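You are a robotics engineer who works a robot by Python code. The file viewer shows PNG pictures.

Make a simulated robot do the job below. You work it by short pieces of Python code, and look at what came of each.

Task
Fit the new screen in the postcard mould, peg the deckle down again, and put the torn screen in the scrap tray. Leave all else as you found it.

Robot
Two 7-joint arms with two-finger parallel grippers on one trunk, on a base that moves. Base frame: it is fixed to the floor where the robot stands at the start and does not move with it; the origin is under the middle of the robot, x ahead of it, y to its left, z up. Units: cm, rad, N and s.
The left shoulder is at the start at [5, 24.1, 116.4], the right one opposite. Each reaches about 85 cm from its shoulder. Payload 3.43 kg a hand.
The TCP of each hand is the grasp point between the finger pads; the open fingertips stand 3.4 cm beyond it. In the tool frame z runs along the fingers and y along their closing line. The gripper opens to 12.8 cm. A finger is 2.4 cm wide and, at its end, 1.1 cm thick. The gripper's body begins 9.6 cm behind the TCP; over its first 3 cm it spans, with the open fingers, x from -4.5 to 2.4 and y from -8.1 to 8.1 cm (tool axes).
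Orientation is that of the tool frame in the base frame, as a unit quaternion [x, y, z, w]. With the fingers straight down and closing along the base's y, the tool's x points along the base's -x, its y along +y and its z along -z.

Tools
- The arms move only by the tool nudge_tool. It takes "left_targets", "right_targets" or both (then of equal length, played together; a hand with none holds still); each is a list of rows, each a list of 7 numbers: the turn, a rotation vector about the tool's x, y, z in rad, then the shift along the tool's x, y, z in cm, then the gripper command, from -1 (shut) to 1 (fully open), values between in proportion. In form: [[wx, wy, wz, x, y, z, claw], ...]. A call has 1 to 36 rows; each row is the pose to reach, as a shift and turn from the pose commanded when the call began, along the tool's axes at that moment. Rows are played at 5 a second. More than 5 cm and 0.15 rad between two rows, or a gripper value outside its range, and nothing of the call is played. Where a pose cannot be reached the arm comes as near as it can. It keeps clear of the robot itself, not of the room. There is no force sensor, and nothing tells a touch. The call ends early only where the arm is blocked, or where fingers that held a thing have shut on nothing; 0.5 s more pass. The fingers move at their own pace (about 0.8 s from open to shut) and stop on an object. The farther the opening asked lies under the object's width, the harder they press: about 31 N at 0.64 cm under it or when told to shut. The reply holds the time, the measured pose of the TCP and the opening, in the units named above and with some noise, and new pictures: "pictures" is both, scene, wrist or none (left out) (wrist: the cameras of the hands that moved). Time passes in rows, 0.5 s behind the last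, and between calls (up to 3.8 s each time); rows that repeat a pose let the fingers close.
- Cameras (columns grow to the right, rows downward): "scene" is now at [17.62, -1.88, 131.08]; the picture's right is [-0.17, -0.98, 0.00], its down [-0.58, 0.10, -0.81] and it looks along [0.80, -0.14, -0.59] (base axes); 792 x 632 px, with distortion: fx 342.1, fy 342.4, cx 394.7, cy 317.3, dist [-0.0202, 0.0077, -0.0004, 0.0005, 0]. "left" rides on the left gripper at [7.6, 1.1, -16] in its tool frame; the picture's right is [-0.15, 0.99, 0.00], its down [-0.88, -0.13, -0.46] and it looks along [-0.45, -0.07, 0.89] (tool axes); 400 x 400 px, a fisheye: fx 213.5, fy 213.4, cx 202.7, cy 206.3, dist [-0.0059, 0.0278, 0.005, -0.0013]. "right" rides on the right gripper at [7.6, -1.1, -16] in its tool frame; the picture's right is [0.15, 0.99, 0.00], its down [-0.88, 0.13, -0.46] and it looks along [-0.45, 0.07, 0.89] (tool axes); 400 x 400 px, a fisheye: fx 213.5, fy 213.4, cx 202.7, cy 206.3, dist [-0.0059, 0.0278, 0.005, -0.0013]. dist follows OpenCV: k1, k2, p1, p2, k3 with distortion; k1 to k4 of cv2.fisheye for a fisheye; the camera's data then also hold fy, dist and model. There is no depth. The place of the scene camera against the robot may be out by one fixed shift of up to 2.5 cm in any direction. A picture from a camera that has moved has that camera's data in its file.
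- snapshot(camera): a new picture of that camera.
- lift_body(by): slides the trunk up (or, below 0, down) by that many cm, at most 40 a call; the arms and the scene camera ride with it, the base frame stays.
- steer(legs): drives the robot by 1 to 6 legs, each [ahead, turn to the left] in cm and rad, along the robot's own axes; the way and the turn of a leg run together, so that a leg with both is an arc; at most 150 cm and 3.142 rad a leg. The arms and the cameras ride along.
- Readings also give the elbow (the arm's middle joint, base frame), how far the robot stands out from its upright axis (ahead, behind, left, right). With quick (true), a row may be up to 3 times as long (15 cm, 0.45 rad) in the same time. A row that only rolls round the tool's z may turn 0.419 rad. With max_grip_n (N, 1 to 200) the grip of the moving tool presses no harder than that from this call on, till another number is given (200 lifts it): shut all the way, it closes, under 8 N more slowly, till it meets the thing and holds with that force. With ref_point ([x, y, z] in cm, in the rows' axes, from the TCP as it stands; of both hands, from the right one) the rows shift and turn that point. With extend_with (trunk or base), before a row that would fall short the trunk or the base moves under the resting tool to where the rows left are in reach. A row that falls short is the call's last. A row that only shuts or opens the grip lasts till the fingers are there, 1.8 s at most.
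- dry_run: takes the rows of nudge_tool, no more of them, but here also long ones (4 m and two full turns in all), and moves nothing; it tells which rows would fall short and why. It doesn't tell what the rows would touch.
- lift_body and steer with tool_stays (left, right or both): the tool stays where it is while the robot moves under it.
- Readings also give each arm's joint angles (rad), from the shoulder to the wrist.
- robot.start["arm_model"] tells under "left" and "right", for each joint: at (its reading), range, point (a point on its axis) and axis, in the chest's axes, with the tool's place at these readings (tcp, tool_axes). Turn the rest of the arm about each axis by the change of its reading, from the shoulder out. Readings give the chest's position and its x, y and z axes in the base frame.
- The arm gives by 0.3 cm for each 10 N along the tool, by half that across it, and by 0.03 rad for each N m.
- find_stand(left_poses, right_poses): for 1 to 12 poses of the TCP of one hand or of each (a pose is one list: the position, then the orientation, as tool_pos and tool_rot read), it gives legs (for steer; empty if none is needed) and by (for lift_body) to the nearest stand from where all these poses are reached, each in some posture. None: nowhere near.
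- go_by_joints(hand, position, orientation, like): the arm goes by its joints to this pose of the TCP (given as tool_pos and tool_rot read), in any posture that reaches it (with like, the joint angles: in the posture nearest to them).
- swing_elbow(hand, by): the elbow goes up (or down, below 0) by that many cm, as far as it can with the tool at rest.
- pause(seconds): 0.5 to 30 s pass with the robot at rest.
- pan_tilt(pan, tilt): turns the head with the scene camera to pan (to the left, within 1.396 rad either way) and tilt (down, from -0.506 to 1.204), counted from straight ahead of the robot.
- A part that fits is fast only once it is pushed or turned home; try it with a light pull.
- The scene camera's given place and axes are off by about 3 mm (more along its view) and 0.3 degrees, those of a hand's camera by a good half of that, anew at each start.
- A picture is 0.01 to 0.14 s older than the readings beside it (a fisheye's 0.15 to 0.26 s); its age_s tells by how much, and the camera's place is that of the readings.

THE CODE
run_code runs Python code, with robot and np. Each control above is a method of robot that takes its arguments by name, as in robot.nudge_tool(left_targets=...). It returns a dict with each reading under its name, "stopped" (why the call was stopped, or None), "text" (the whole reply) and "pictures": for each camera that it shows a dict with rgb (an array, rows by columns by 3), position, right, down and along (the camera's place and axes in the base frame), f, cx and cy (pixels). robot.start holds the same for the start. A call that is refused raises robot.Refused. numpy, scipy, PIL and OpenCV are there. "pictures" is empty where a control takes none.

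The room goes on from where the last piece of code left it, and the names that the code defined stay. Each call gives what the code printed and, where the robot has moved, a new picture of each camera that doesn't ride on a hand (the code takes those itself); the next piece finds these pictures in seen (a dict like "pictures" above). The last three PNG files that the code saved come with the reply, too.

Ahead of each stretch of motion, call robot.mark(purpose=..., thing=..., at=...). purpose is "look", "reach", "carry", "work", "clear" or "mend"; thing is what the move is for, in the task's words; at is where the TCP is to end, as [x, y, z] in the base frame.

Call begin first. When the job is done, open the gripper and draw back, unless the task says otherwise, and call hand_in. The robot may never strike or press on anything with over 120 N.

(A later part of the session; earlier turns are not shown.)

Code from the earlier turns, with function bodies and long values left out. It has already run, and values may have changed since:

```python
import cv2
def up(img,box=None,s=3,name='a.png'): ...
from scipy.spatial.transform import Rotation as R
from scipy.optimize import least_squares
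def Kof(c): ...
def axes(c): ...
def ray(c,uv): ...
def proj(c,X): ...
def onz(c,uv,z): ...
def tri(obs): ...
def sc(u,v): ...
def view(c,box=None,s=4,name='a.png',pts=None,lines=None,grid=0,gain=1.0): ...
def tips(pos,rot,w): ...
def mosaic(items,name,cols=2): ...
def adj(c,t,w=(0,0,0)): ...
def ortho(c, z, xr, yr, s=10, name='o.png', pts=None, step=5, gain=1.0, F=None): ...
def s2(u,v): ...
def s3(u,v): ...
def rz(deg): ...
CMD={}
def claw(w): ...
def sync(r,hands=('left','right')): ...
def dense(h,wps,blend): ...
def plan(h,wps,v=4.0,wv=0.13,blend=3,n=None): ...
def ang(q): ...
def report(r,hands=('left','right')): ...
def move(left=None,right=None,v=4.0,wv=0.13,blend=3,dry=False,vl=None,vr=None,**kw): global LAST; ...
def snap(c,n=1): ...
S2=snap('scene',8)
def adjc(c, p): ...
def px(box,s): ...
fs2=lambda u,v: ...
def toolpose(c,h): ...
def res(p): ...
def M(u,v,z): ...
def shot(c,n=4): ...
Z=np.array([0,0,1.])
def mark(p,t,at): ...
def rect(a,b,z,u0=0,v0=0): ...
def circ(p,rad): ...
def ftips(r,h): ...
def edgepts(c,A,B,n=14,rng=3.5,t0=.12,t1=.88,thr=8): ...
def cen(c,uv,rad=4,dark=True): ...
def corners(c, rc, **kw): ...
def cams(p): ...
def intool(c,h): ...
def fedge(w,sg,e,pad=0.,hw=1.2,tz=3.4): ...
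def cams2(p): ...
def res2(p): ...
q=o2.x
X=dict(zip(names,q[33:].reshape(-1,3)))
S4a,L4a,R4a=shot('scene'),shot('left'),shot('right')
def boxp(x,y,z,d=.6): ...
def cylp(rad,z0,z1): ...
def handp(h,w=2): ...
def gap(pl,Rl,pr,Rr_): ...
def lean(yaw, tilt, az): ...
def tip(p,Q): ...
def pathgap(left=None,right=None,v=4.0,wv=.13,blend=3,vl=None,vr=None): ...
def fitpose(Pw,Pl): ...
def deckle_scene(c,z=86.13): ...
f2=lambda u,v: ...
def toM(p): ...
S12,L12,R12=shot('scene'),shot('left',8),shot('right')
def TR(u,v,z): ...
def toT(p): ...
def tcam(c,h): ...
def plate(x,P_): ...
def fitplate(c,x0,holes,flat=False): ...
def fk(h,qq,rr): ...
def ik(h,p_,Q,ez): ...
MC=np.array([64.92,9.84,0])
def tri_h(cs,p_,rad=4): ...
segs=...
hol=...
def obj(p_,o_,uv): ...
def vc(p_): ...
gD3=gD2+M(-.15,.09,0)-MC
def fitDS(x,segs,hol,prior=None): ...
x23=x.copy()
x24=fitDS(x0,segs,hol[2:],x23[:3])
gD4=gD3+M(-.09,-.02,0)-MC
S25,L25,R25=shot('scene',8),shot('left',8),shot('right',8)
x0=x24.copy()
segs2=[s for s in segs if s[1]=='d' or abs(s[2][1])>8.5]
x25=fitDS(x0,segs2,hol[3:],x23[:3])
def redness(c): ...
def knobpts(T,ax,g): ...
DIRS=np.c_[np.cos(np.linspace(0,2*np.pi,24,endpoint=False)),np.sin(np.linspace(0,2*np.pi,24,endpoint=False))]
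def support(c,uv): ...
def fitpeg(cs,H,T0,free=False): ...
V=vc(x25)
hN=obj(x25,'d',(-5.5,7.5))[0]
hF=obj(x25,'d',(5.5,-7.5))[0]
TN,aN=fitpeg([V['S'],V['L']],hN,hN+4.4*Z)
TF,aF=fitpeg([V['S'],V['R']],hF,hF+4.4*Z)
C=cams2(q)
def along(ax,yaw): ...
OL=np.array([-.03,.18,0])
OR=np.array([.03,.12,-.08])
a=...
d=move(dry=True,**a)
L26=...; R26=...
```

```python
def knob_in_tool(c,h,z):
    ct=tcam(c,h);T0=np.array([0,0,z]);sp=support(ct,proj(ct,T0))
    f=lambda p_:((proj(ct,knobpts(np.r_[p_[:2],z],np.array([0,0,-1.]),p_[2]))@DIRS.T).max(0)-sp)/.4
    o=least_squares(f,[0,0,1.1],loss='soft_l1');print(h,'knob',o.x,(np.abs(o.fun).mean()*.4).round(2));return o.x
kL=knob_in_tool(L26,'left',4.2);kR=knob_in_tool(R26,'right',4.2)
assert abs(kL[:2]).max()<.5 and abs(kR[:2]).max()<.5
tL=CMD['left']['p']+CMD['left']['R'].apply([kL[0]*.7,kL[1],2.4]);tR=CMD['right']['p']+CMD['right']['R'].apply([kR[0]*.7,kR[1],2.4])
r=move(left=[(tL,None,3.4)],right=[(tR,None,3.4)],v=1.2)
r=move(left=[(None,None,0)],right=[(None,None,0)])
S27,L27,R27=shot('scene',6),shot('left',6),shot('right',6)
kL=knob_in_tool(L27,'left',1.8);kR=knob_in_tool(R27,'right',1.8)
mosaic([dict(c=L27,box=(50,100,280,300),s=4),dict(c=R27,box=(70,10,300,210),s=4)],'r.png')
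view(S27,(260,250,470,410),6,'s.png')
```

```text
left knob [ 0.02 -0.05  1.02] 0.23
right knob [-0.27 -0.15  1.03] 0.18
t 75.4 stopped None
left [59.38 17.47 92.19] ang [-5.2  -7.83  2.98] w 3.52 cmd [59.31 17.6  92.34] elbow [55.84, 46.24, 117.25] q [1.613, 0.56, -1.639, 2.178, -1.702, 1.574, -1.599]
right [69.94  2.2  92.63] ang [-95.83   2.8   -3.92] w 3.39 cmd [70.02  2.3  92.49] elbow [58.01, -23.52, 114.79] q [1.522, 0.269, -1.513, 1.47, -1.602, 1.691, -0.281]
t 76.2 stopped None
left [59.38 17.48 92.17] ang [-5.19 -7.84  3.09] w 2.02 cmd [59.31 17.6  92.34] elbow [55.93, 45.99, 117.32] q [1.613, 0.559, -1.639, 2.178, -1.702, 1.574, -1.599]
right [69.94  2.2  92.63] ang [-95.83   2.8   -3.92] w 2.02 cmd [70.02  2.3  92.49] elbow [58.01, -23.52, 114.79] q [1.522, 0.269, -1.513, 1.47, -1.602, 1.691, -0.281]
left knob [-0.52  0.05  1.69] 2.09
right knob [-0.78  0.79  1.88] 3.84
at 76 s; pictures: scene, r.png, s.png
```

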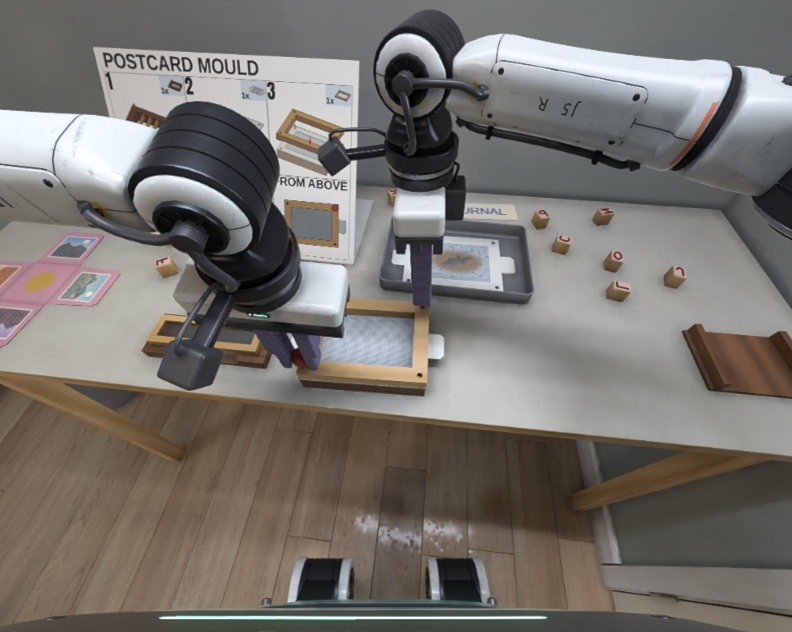

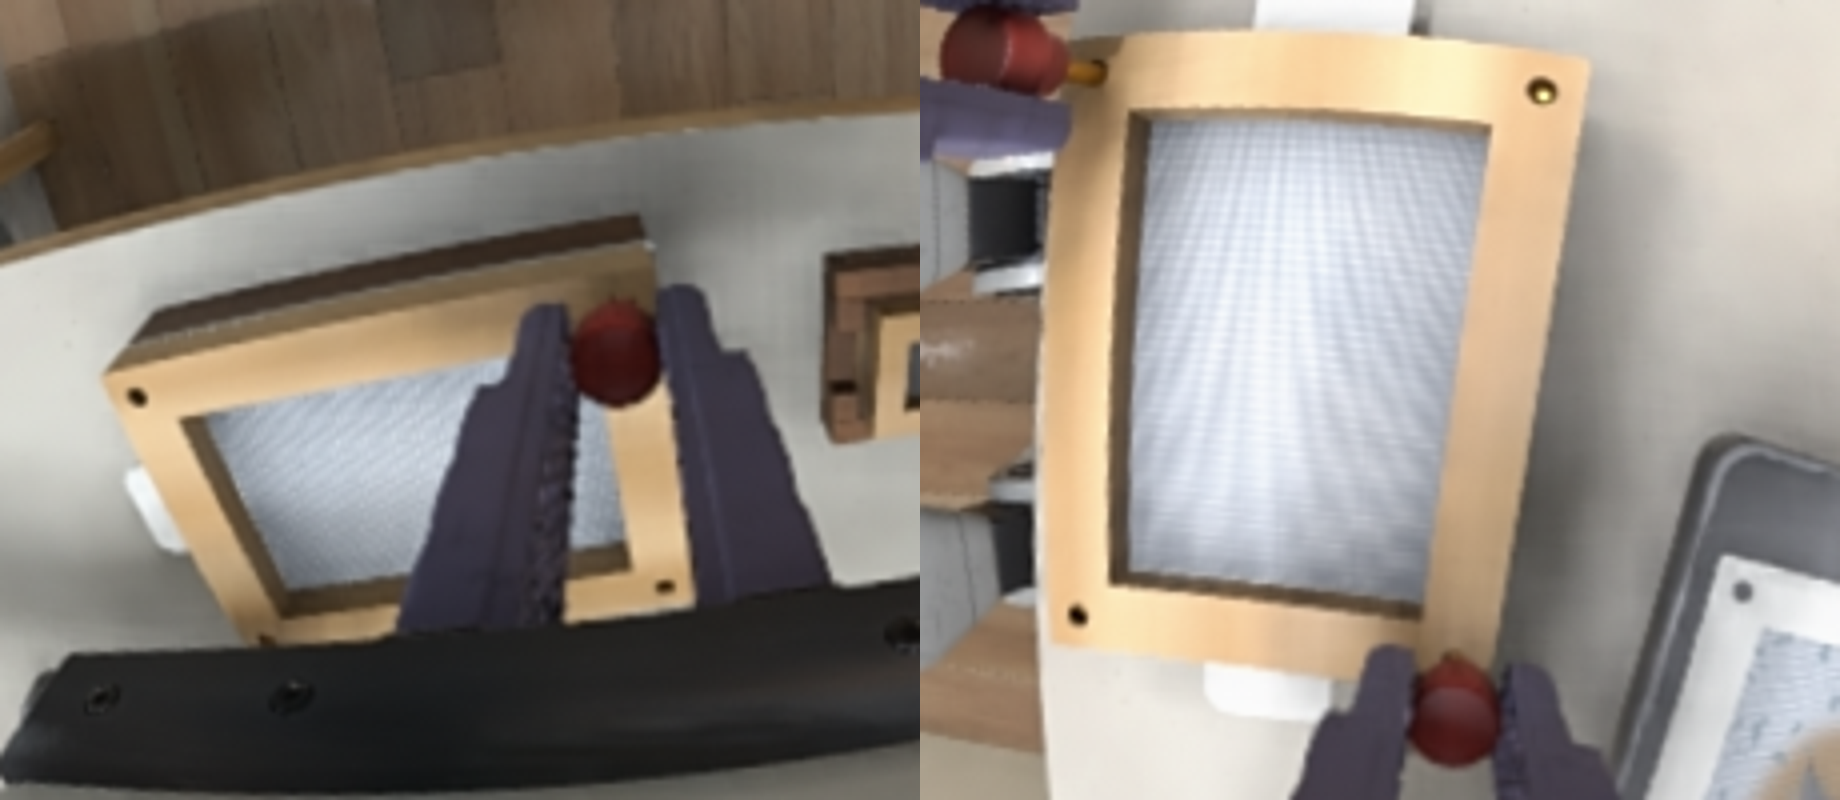

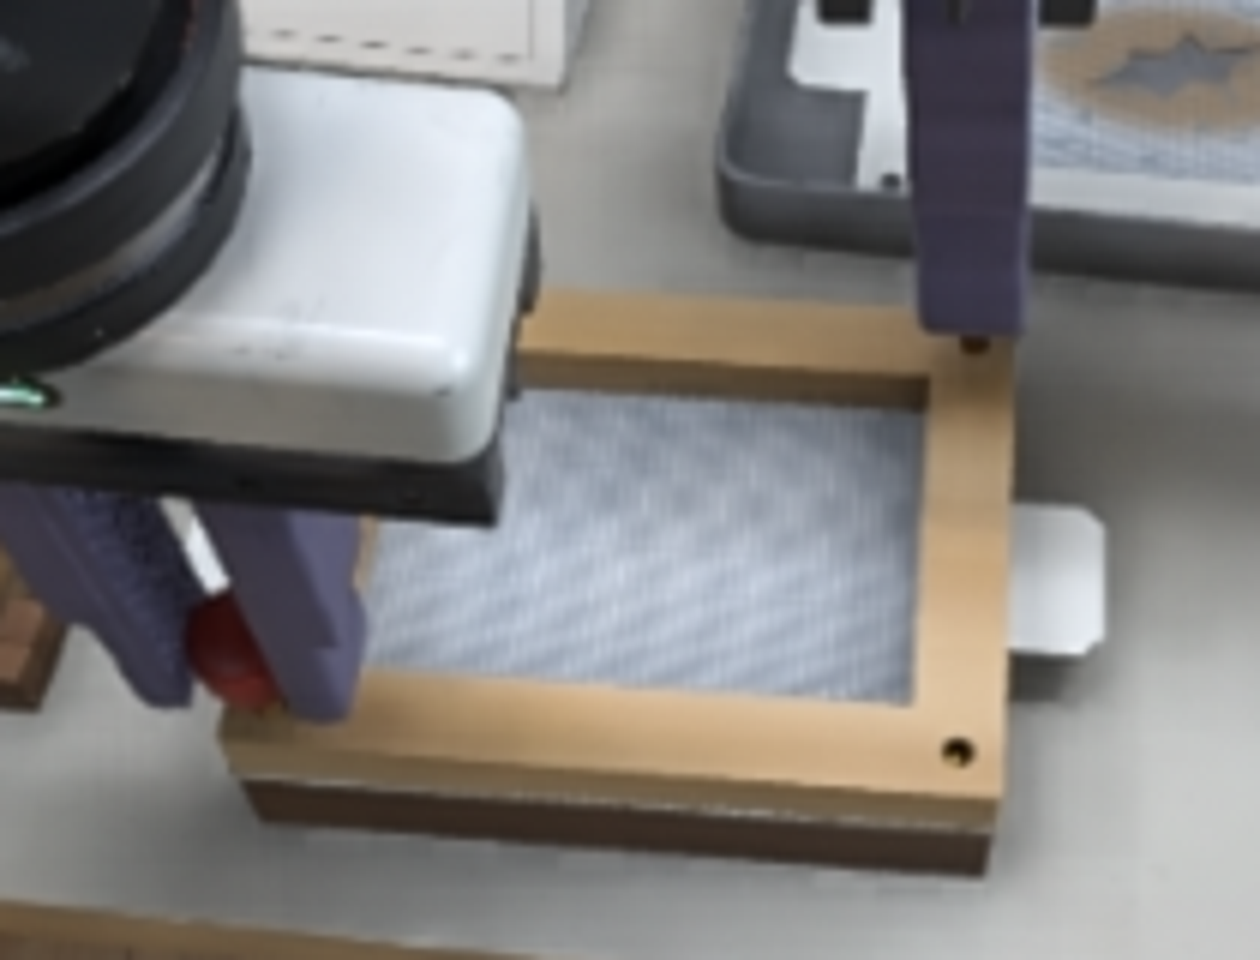

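```python
uL=CMD['left']['p']+CMD['left']['R'].apply([0,0,6.85])+7.15*Z
uR=CMD['right']['p']+CMD['right']['R'].apply([0,0,7.2])+7.3*Z
print(uL,uR,'holes',hN+OL,hF+OR)
uL[:2]=(uL[:2]+(hN+OL)[:2])/2;uR[:2]=(uR[:2]+(hF+OR)[:2])/2
mark('work','pegs of the deckle',np.r_[uR[:2],90.3])
r=move(left=[(uL,rz(-5.4),0)],right=[(uR,rz(-96),0)],v=.4,wv=.05)
S28,L28,R28=shot('scene',6),shot('left',6),shot('right',6)
mosaic([dict(c=L28,box=(175,150,235,210),s=9,gain=1.6),dict(c=R28,box=(175,150,235,210),s=9),dict(c=R28,box=(80,0,140,60),s=9),
        dict(c=S28,box=(280,330,340,390),s=9,gain=1.5),dict(c=S28,box=(395,275,455,335),s=9,gain=1.5),dict(c=L28,box=(90,220,150,280),s=9,gain=1.3)],'r.png',cols=3)
```

```text
[60.26 17.97 92.71] [69.67  1.81 92.62] holes [60.31 18.04 86.15] [69.83  1.96 86.03]
t 77.3 stopped None
left [60.36 17.76 92.65] ang [-5.5  -0.33 -0.36] w 2.02 cmd [60.28 18.01 92.71] elbow [55.36, 47.31, 116.93] q [1.587, 0.607, -1.592, 2.063, -1.567, 1.55, -1.768]
right [69.8   1.87 92.75] ang [-96.08  -0.01   0.16] w 2.02 cmd [69.75  1.89 92.62] elbow [57.19, -25.6, 114.61] q [1.508, 0.347, -1.491, 1.576, -1.628, 1.627, -0.258]
at 77 s; pictures: scene, r.png
```

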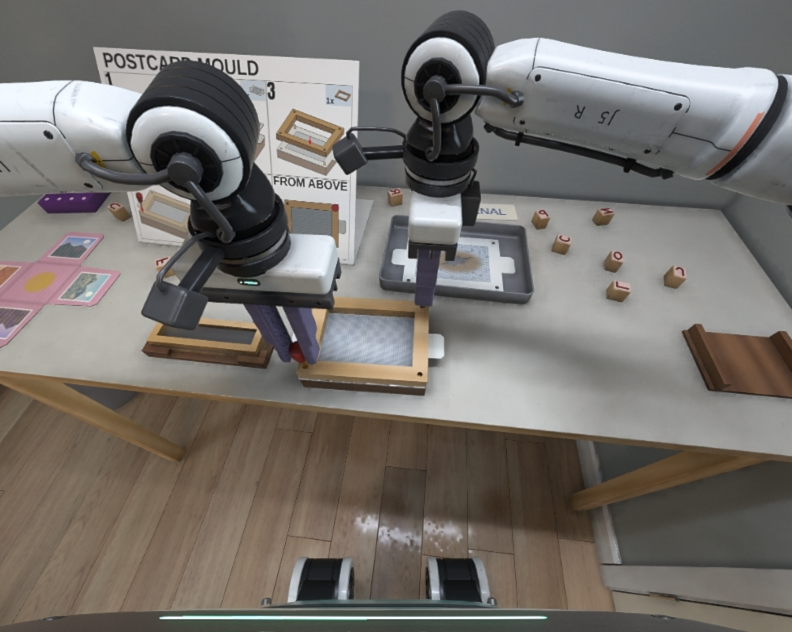

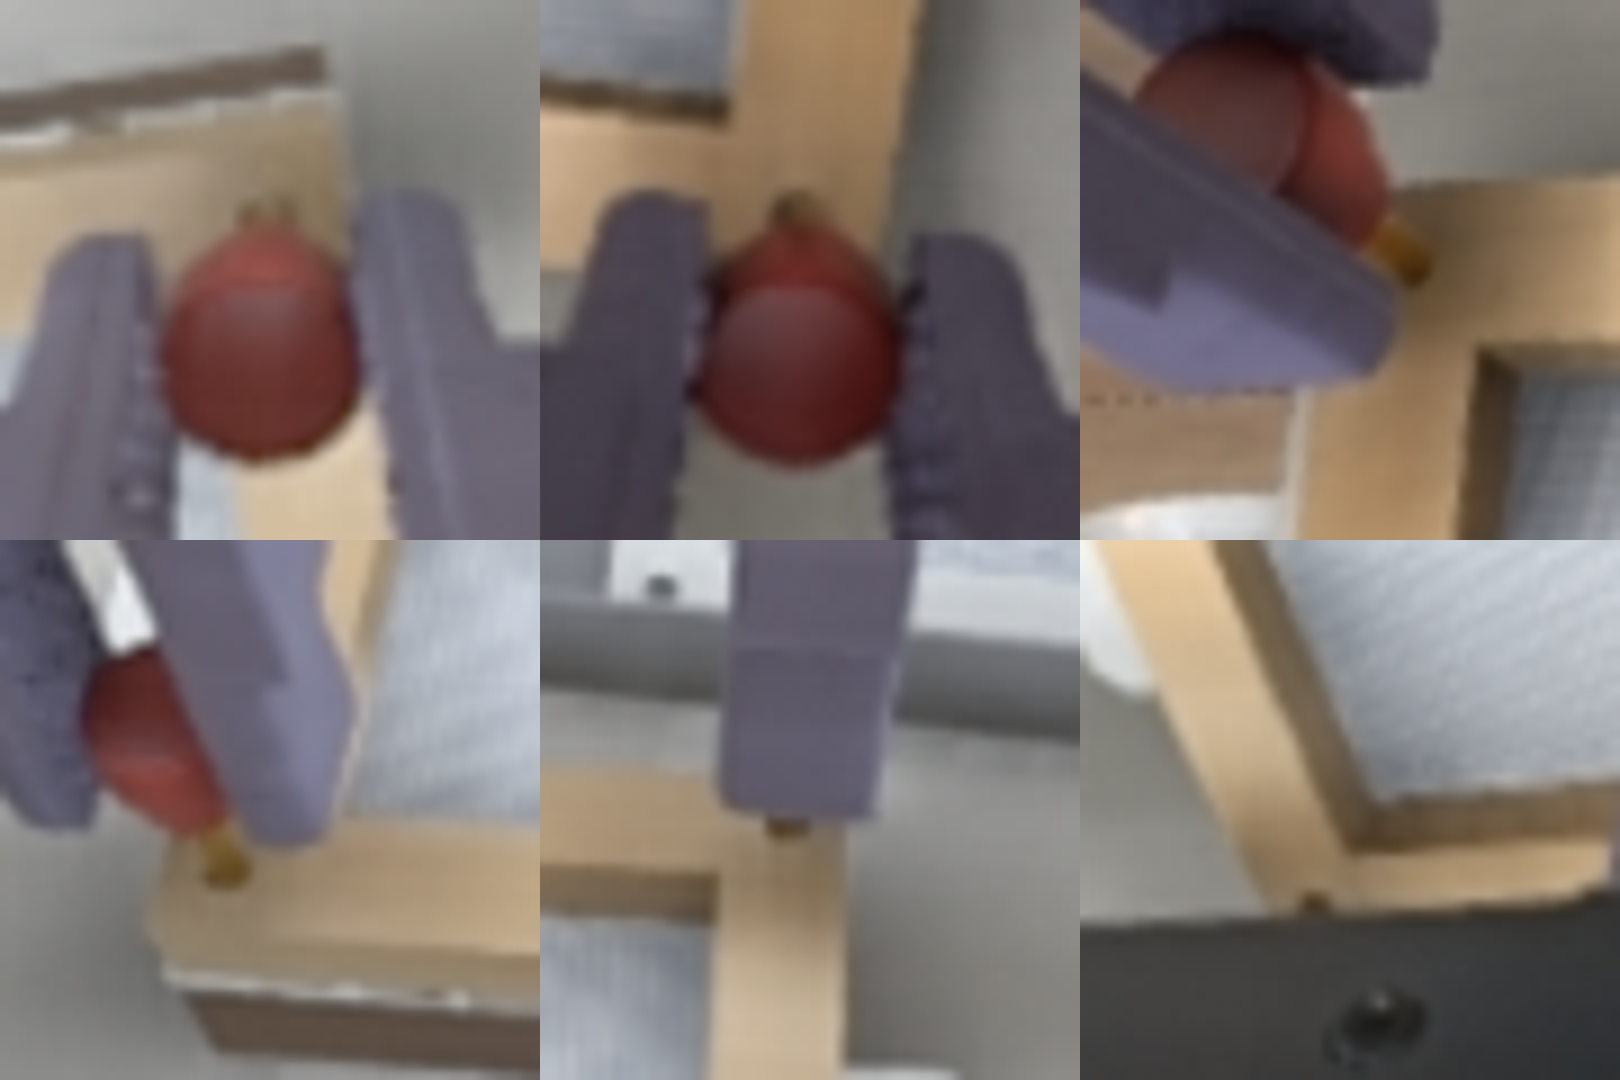

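```python
uL2=uL+[-.05,.03,0];uR2=uR+[-.12,0,0]
r=move(left=[(uL2-.1*Z,None,0),(uL2-1.0*Z,None,0)],right=[(uR2-.1*Z,None,0),(uR2-1.0*Z,None,0)],v=.3,blend=.05)
S29,L29,R29=shot('scene',6),shot('left',6),shot('right',6)
def pegviews(S_,L_,R_,n='r.png'):
    mosaic([dict(c=L_,box=(175,150,235,210),s=9,gain=1.6),dict(c=R_,box=(175,150,235,210),s=9),dict(c=R_,box=(80,0,140,60),s=9),
        dict(c=S_,box=(280,330,340,390),s=9,gain=1.5),dict(c=S_,box=(395,275,455,335),s=9,gain=1.5),dict(c=S_,box=(385,345,445,405),s=9,gain=1.3)],n,cols=3)
pegviews(S29,L29,R29)
```

```text
t 78.7 stopped None
left [60.26 17.76 91.73] ang [-5.5  -0.45 -0.25] w 2.02 cmd [60.23 18.04 91.71] elbow [55.16, 47.58, 116.11] q [1.569, 0.609, -1.607, 2.065, -1.593, 1.536, -1.765]
right [69.6   1.82 92.  ] ang [-96.    -0.08  -0.09] w 2.02 cmd [69.63  1.89 91.62] elbow [57.32, -25.42, 114.39] q [1.496, 0.346, -1.503, 1.581, -1.646, 1.616, -0.251]
at 79 s; pictures: scene, r.png
```

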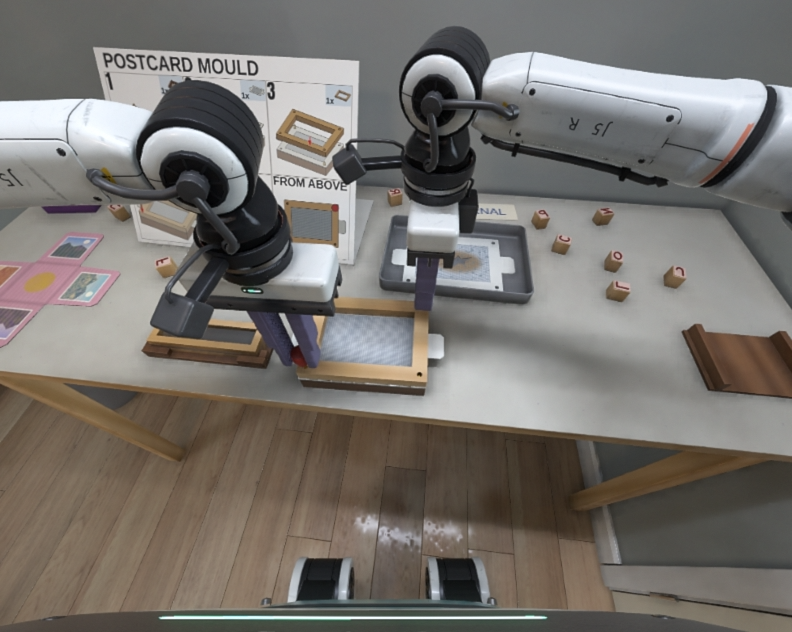

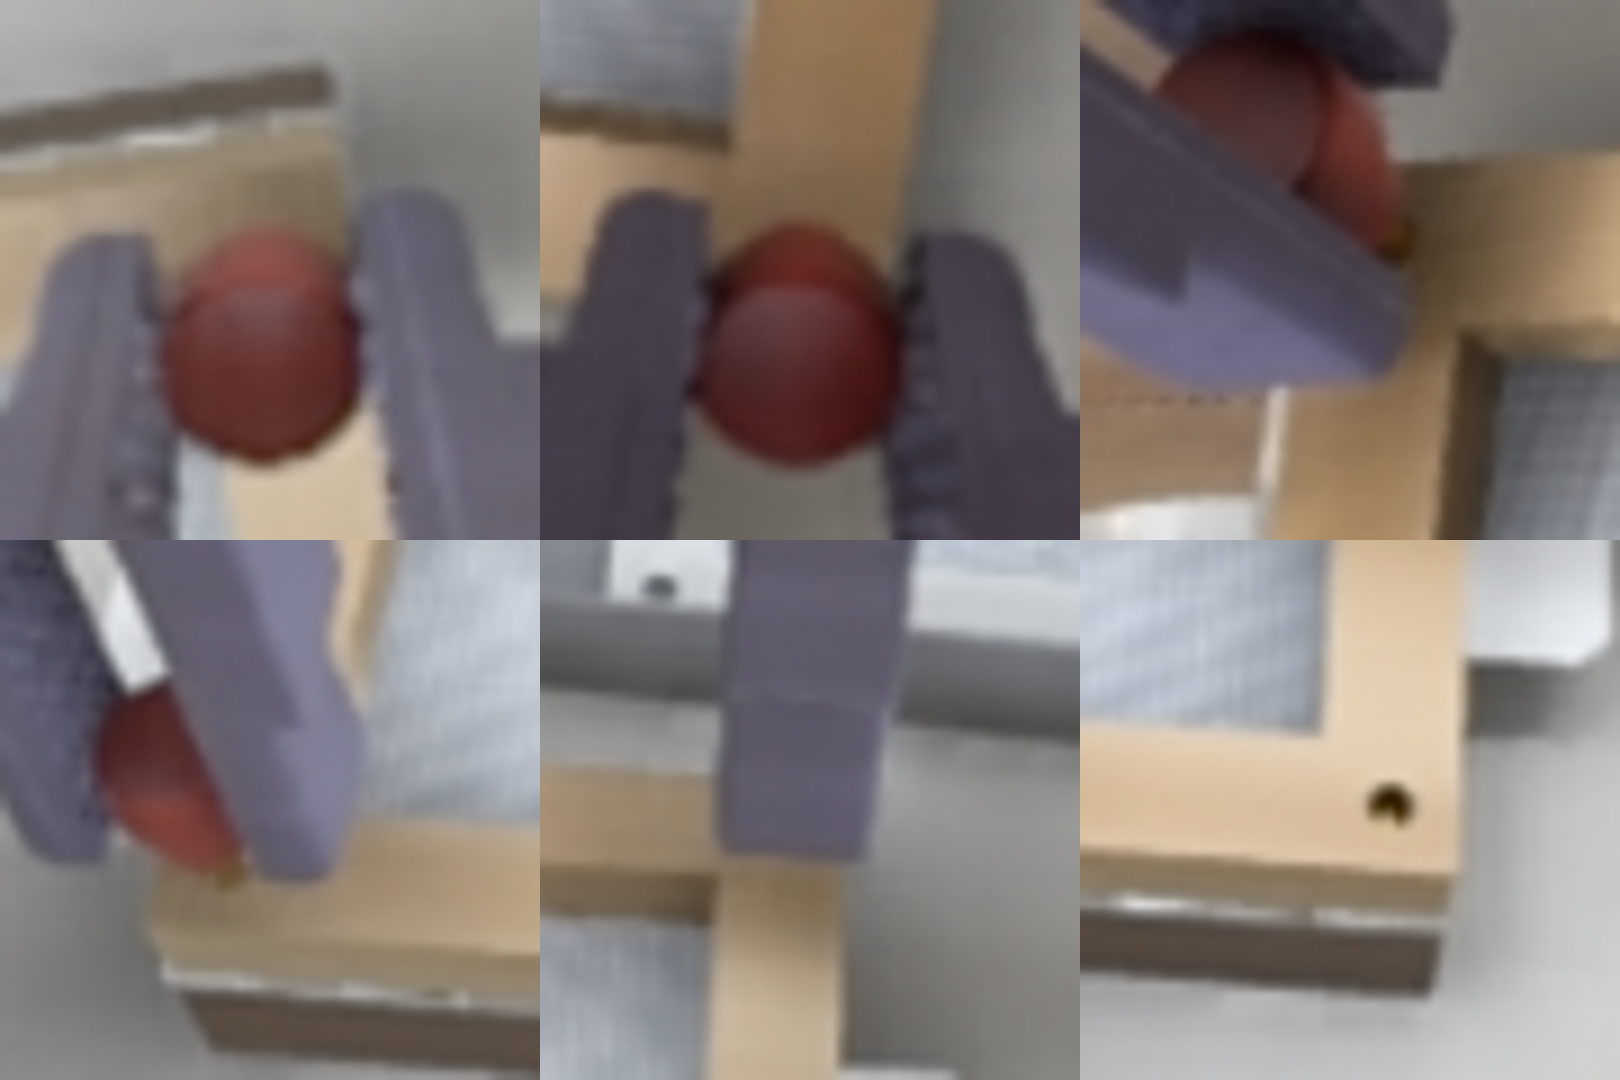

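```python
r=move(left=[(np.r_[uL2[:2],89.7],None,0)],right=[(np.r_[uR2[:2],89.65],None,0)],v=.4)
S30,L30,R30=shot('scene',6),shot('left',6),shot('right',6)
pegviews(S30,L30,R30);pegviews(S4a,L4a,R4a,'before.png')
```

```text
t 80.4 stopped None
left [60.32 17.82 90.21] ang [-5.39 -0.33 -0.25] w 2.02 cmd [60.23 18.04 89.7 ] elbow [55.28, 47.39, 115.67] q [1.539, 0.607, -1.627, 2.054, -1.628, 1.517, -1.772]
right [69.67  1.84 90.5 ] ang [-96.    -0.25   0.07] w 2.02 cmd [69.63  1.89 89.65] elbow [57.14, -25.49, 113.5] q [1.471, 0.347, -1.515, 1.576, -1.669, 1.588, -0.257]
at 80 s; pictures: scene, r.png, before.png
```

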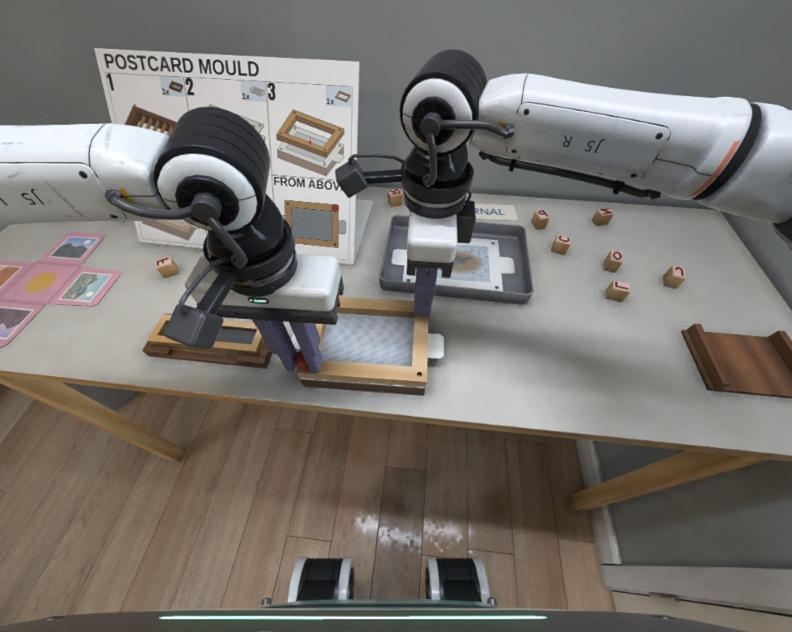

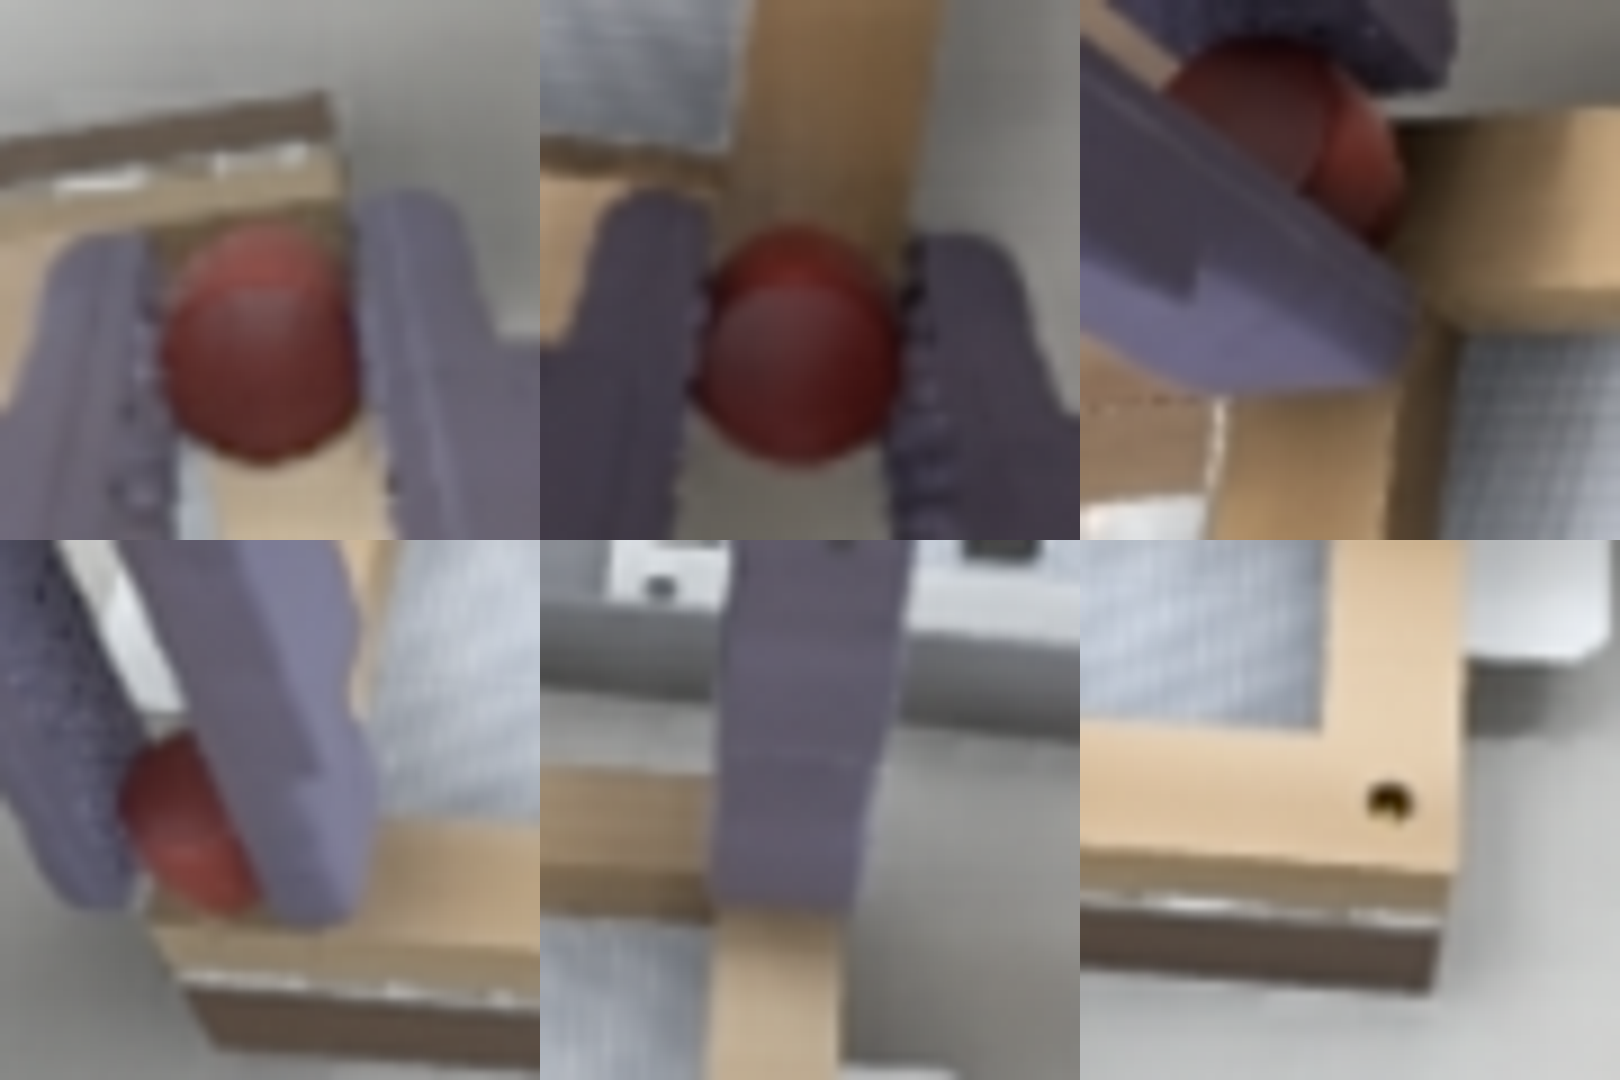

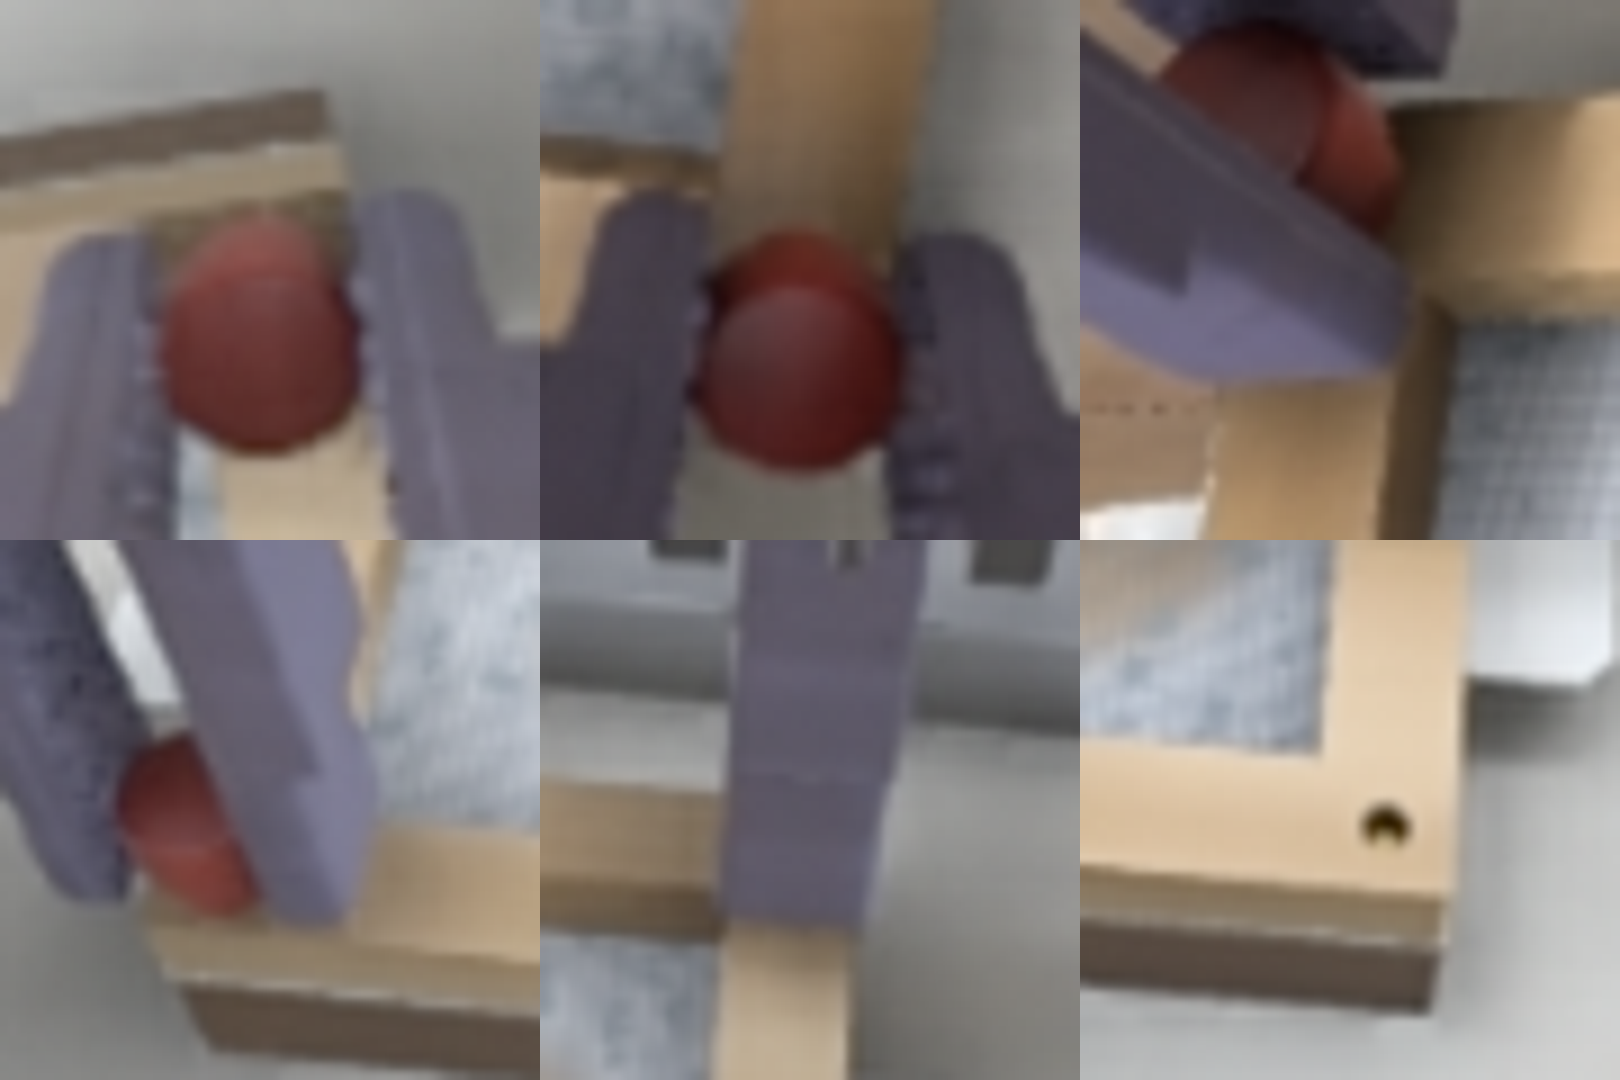

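```python
mark('work','pegs of the deckle (light pull)',np.r_[uR2[:2],91.1])
r=move(left=[(np.r_[uL2[:2],91.0],None,0)],right=[(np.r_[uR2[:2],91.15],None,0)],v=.5)
S31,L31,R31=shot('scene',6),shot('left',6),shot('right',6)
pegviews(S31,L31,R31)
mosaic([dict(c=c,box=(275,280,455,405),s=5) for c in (S30,S31)],'s.png')
```

```text
t 81.8 stopped None
left [60.27 17.7  91.02] ang [-5.5   0.01 -0.23] w 2.02 cmd [60.23 18.04 91.  ] elbow [55.27, 47.76, 115.77] q [1.553, 0.609, -1.613, 2.061, -1.607, 1.529, -1.768]
right [69.7   1.85 91.22] ang [-95.84   0.07   0.25] w 2.02 cmd [69.63  1.89 91.15] elbow [57.01, -26.03, 113.83] q [1.484, 0.349, -1.506, 1.576, -1.649, 1.604, -0.26]
at 82 s; pictures: scene, r.png, s.png
```

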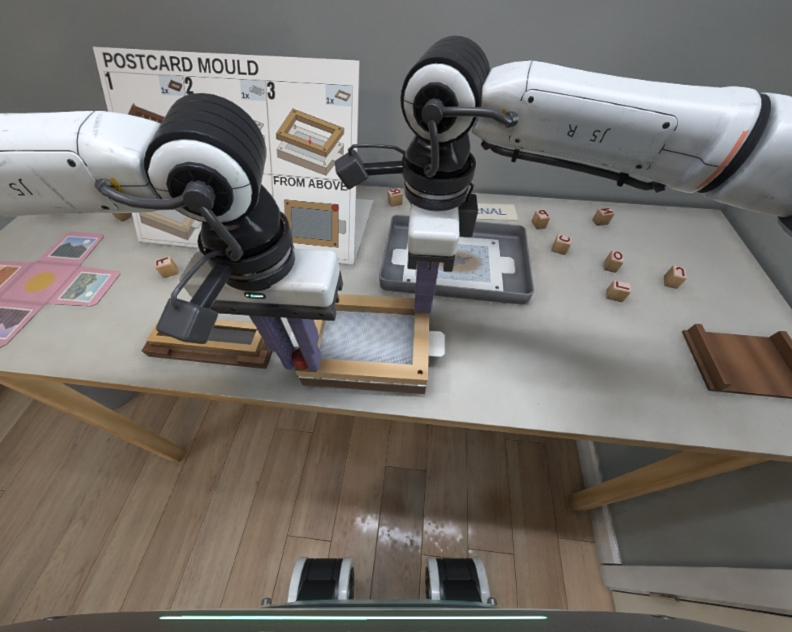

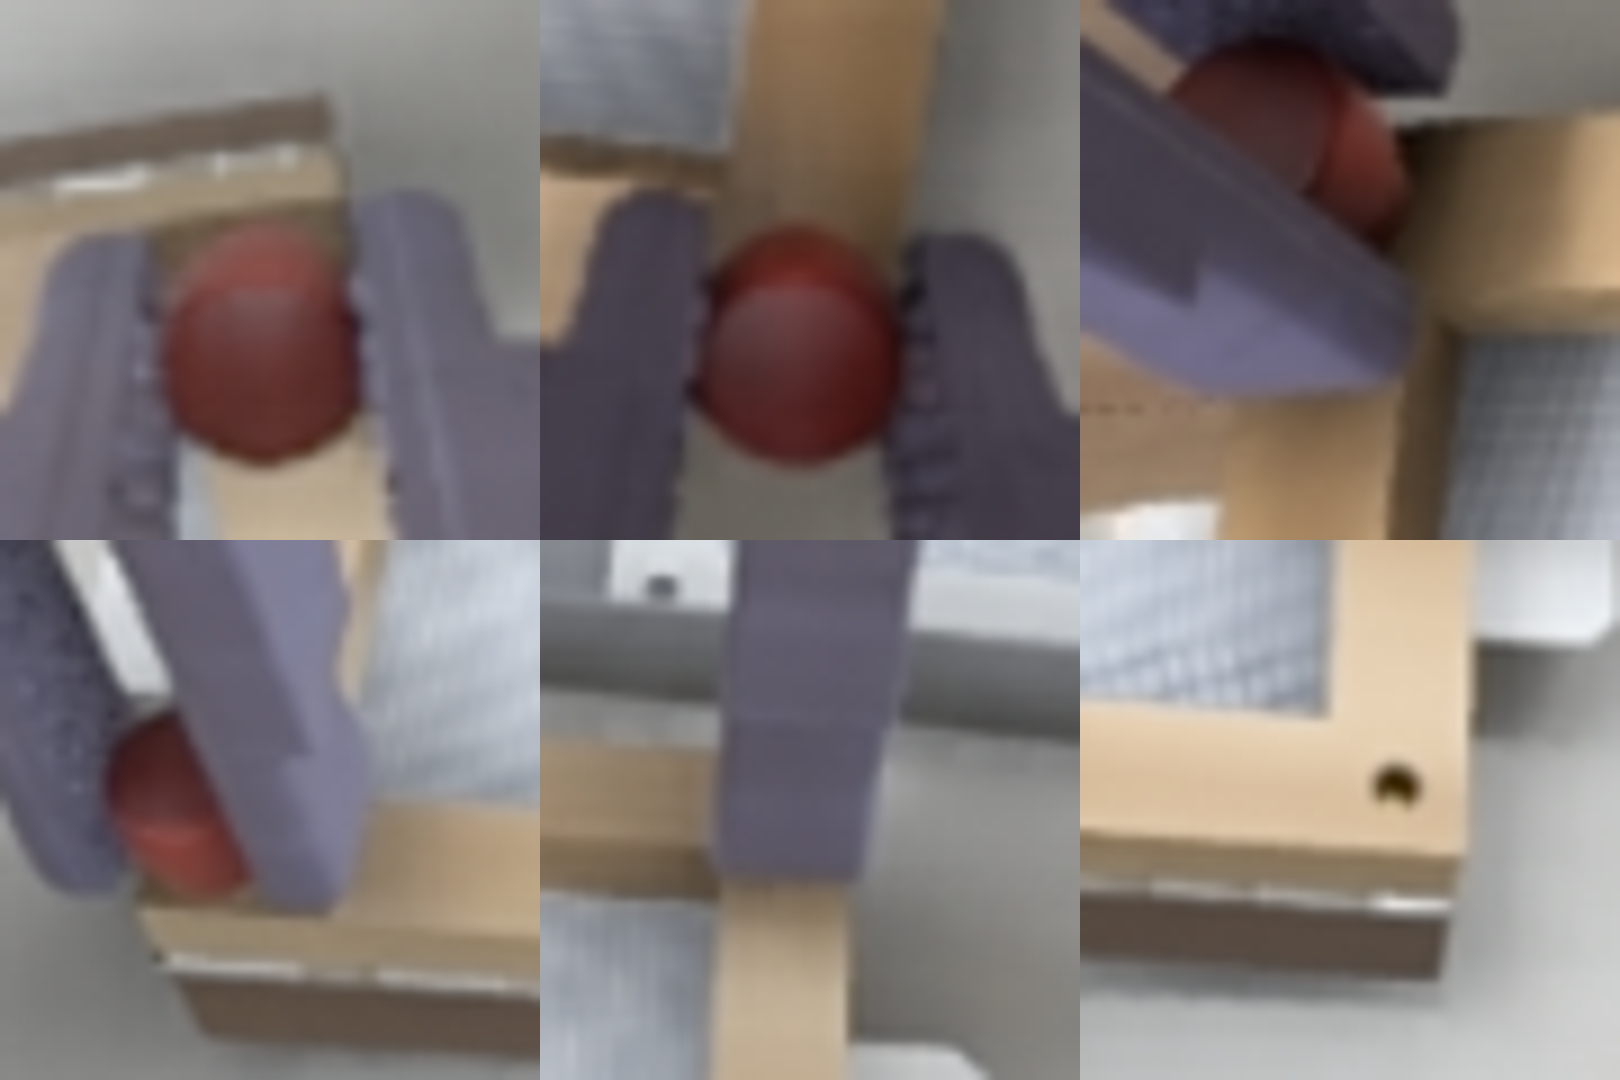

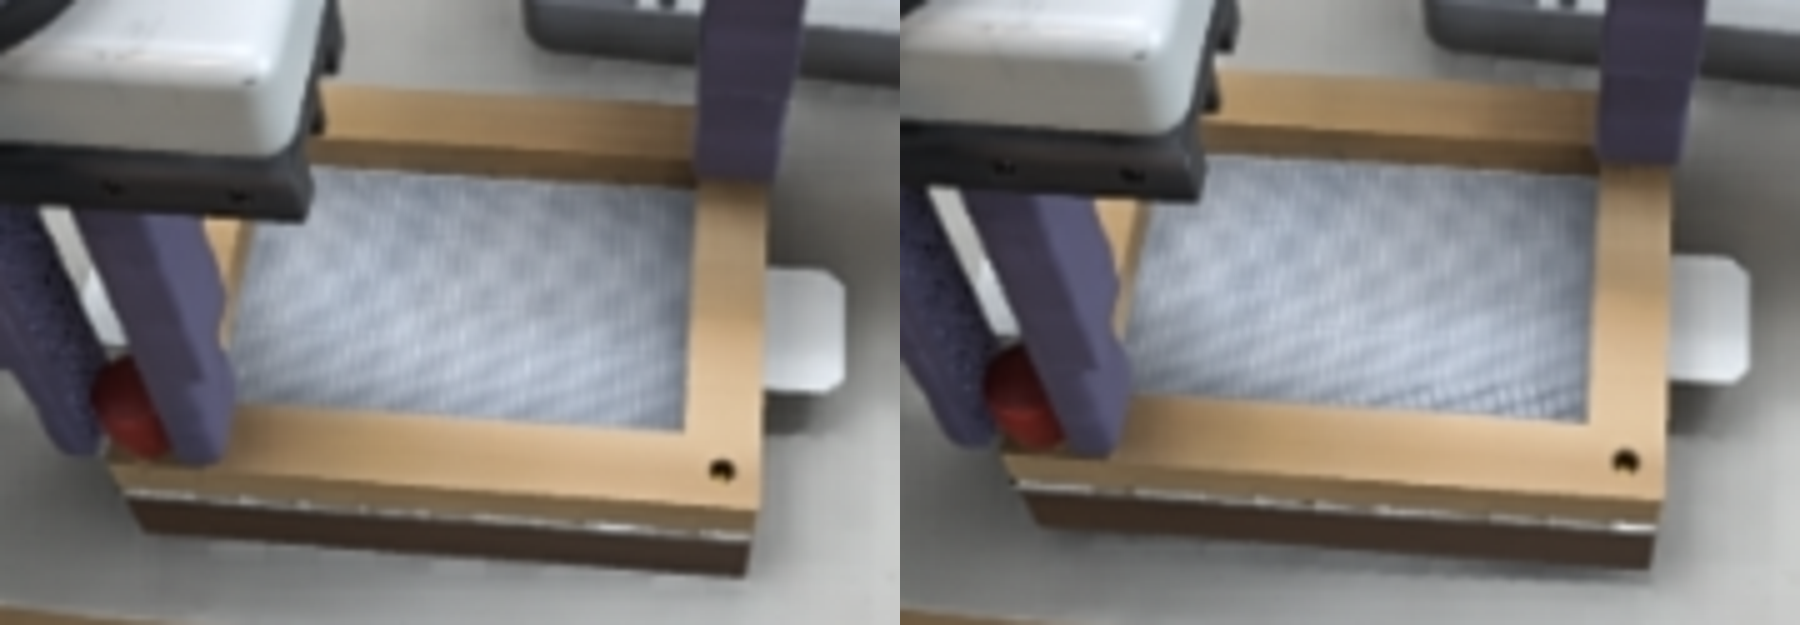

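```python
mark('work','pegs of the deckle',np.r_[uR2[:2],90.3])
r=move(left=[(np.r_[uL2[:2],89.5],None,0)],right=[(np.r_[uR2[:2],89.6],None,0)],v=.45)
mark('clear','pegs of the deckle',[64,-10,102])
r=move(left=[(np.r_[uL2[:2],90.25],None,3.8)],right=[(np.r_[uR2[:2],90.35],None,3.8)],v=.4)
assert r['left_width']>3 and r['right_width']>3
a=dict(left=[(np.r_[uL2[:2],96],None,5),([58,30,103],None,12.8)],right=[(np.r_[uR2[:2],96],None,5),([64,-10,102],None,12.8)],v=3,blend=1.5)
r=move(**a)
S32,L32,R32=shot('scene',8),shot('left',8),shot('right',8)
mosaic([dict(c=c,box=(275,280,455,405),s=5) for c in (S2,S32)],'s.png')
mosaic([dict(c=L32,box=(50,150,200,280),s=6),dict(c=R32,box=(150,0,300,130),s=6)],'r.png')
views=dict(S=S32,L=L32,R=R32);x0=x25.copy();x0[9:]=0
x32=fitDS(x0,[s for s in segs if s[1]=='d'],hol[3:],x23[:3]);V=vc(x32)
for h in ((-5.5,7.5),(5.5,-7.5)):
    H=obj(x32,'d',h)[0];fitpeg(list(V.values()),H,H+2.5*Z)
```

```text
t 83.1 stopped None
left [60.34 17.81 90.26] ang [-5.5  -0.11 -0.12] w 2.02 cmd [60.23 18.04 89.5 ] elbow [55.1, 47.39, 115.43] q [1.536, 0.607, -1.623, 2.053, -1.632, 1.518, -1.772]
right [69.72  1.81 90.43] ang [-96.    -0.42   0.22] w 2.02 cmd [69.63  1.89 89.6 ] elbow [57.35, -25.6, 113.16] q [1.468, 0.347, -1.515, 1.574, -1.669, 1.588, -0.26]
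t 84.3 stopped None
left [60.27 17.89 90.33] ang [-5.5   0.23 -0.1 ] w 3.83 cmd [60.23 18.04 90.25] elbow [55.1, 47.39, 115.43] q [1.539, 0.606, -1.621, 2.054, -1.621, 1.522, -1.77]
right [69.72  1.81 90.41] ang [-96.08  -0.17   0.15] w 3.82 cmd [69.63  1.89 90.35] elbow [57.35, -25.6, 113.16] q [1.471, 0.351, -1.513, 1.581, -1.665, 1.59, -0.255]
t 86.4 stopped None
left [ 57.74  29.82 102.85] ang [-5.39 -0.34 -0.02] w 12.79 cmd [ 58.  30. 103.] elbow [46.32, 57.1, 120.09] q [1.768, 1.018, -1.417, 2.204, -1.297, 1.763, -1.998]
right [ 64.04  -9.94 102.08] ang [-96.    -0.17   0.15] w 12.8 cmd [ 64. -10. 102.] elbow [51.37, -36.57, 118.37] q [1.634, 0.744, -1.34, 1.929, -1.429, 1.805, -0.276]
screen [0.1  0.08] 0.51 deckle [ 0.02  0.05 86.28] [0.33 0.75 0.7 ] med 0.22
[[ 0.   -0.01  0.01 -0.01 -0.01 -0.  ]
 [-0.01 -0.05 -0.06  0.1   0.07  0.23]
 [-0.07  0.24 -0.04 -0.2   0.08  0.  ]]
(-5.5, -7.5) [-5.39 -7.51 86.31] [-5.34 -7.46 84.58]
(5.5, 7.5) [ 5.43  7.62 86.25] [ 5.53  7.63 84.58]
Traceback (most recent call last):
  File "code54", line 15, in <module>
    H=obj(x32,'d',h)[0];fitpeg(list(V.values()),H,H+2.5*Z)
                        ~~~~~~^^^^^^^^^^^^^^^^^^^^^^^^^^^^
  File "code47", line 13, in fitpeg
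    sp=[support(c,proj(c,T0)) for c in cs]
        ~~~~~~~^^^^^^^^^^^^^^
  File "code47", line 10, in support
    n,lab,stt,ce=cv2.connectedComponentsWithStats(m.astype(np.uint8));i=1+np.argmax(stt[1:,4]);V_,U_=np.nonzero(lab==i)
                                                                          ~~~~~~~~~^^^^^^^^^^^
ValueError: attempt to get argmax of an empty sequence
at 86 s; pictures: scene, s.png, r.png
```

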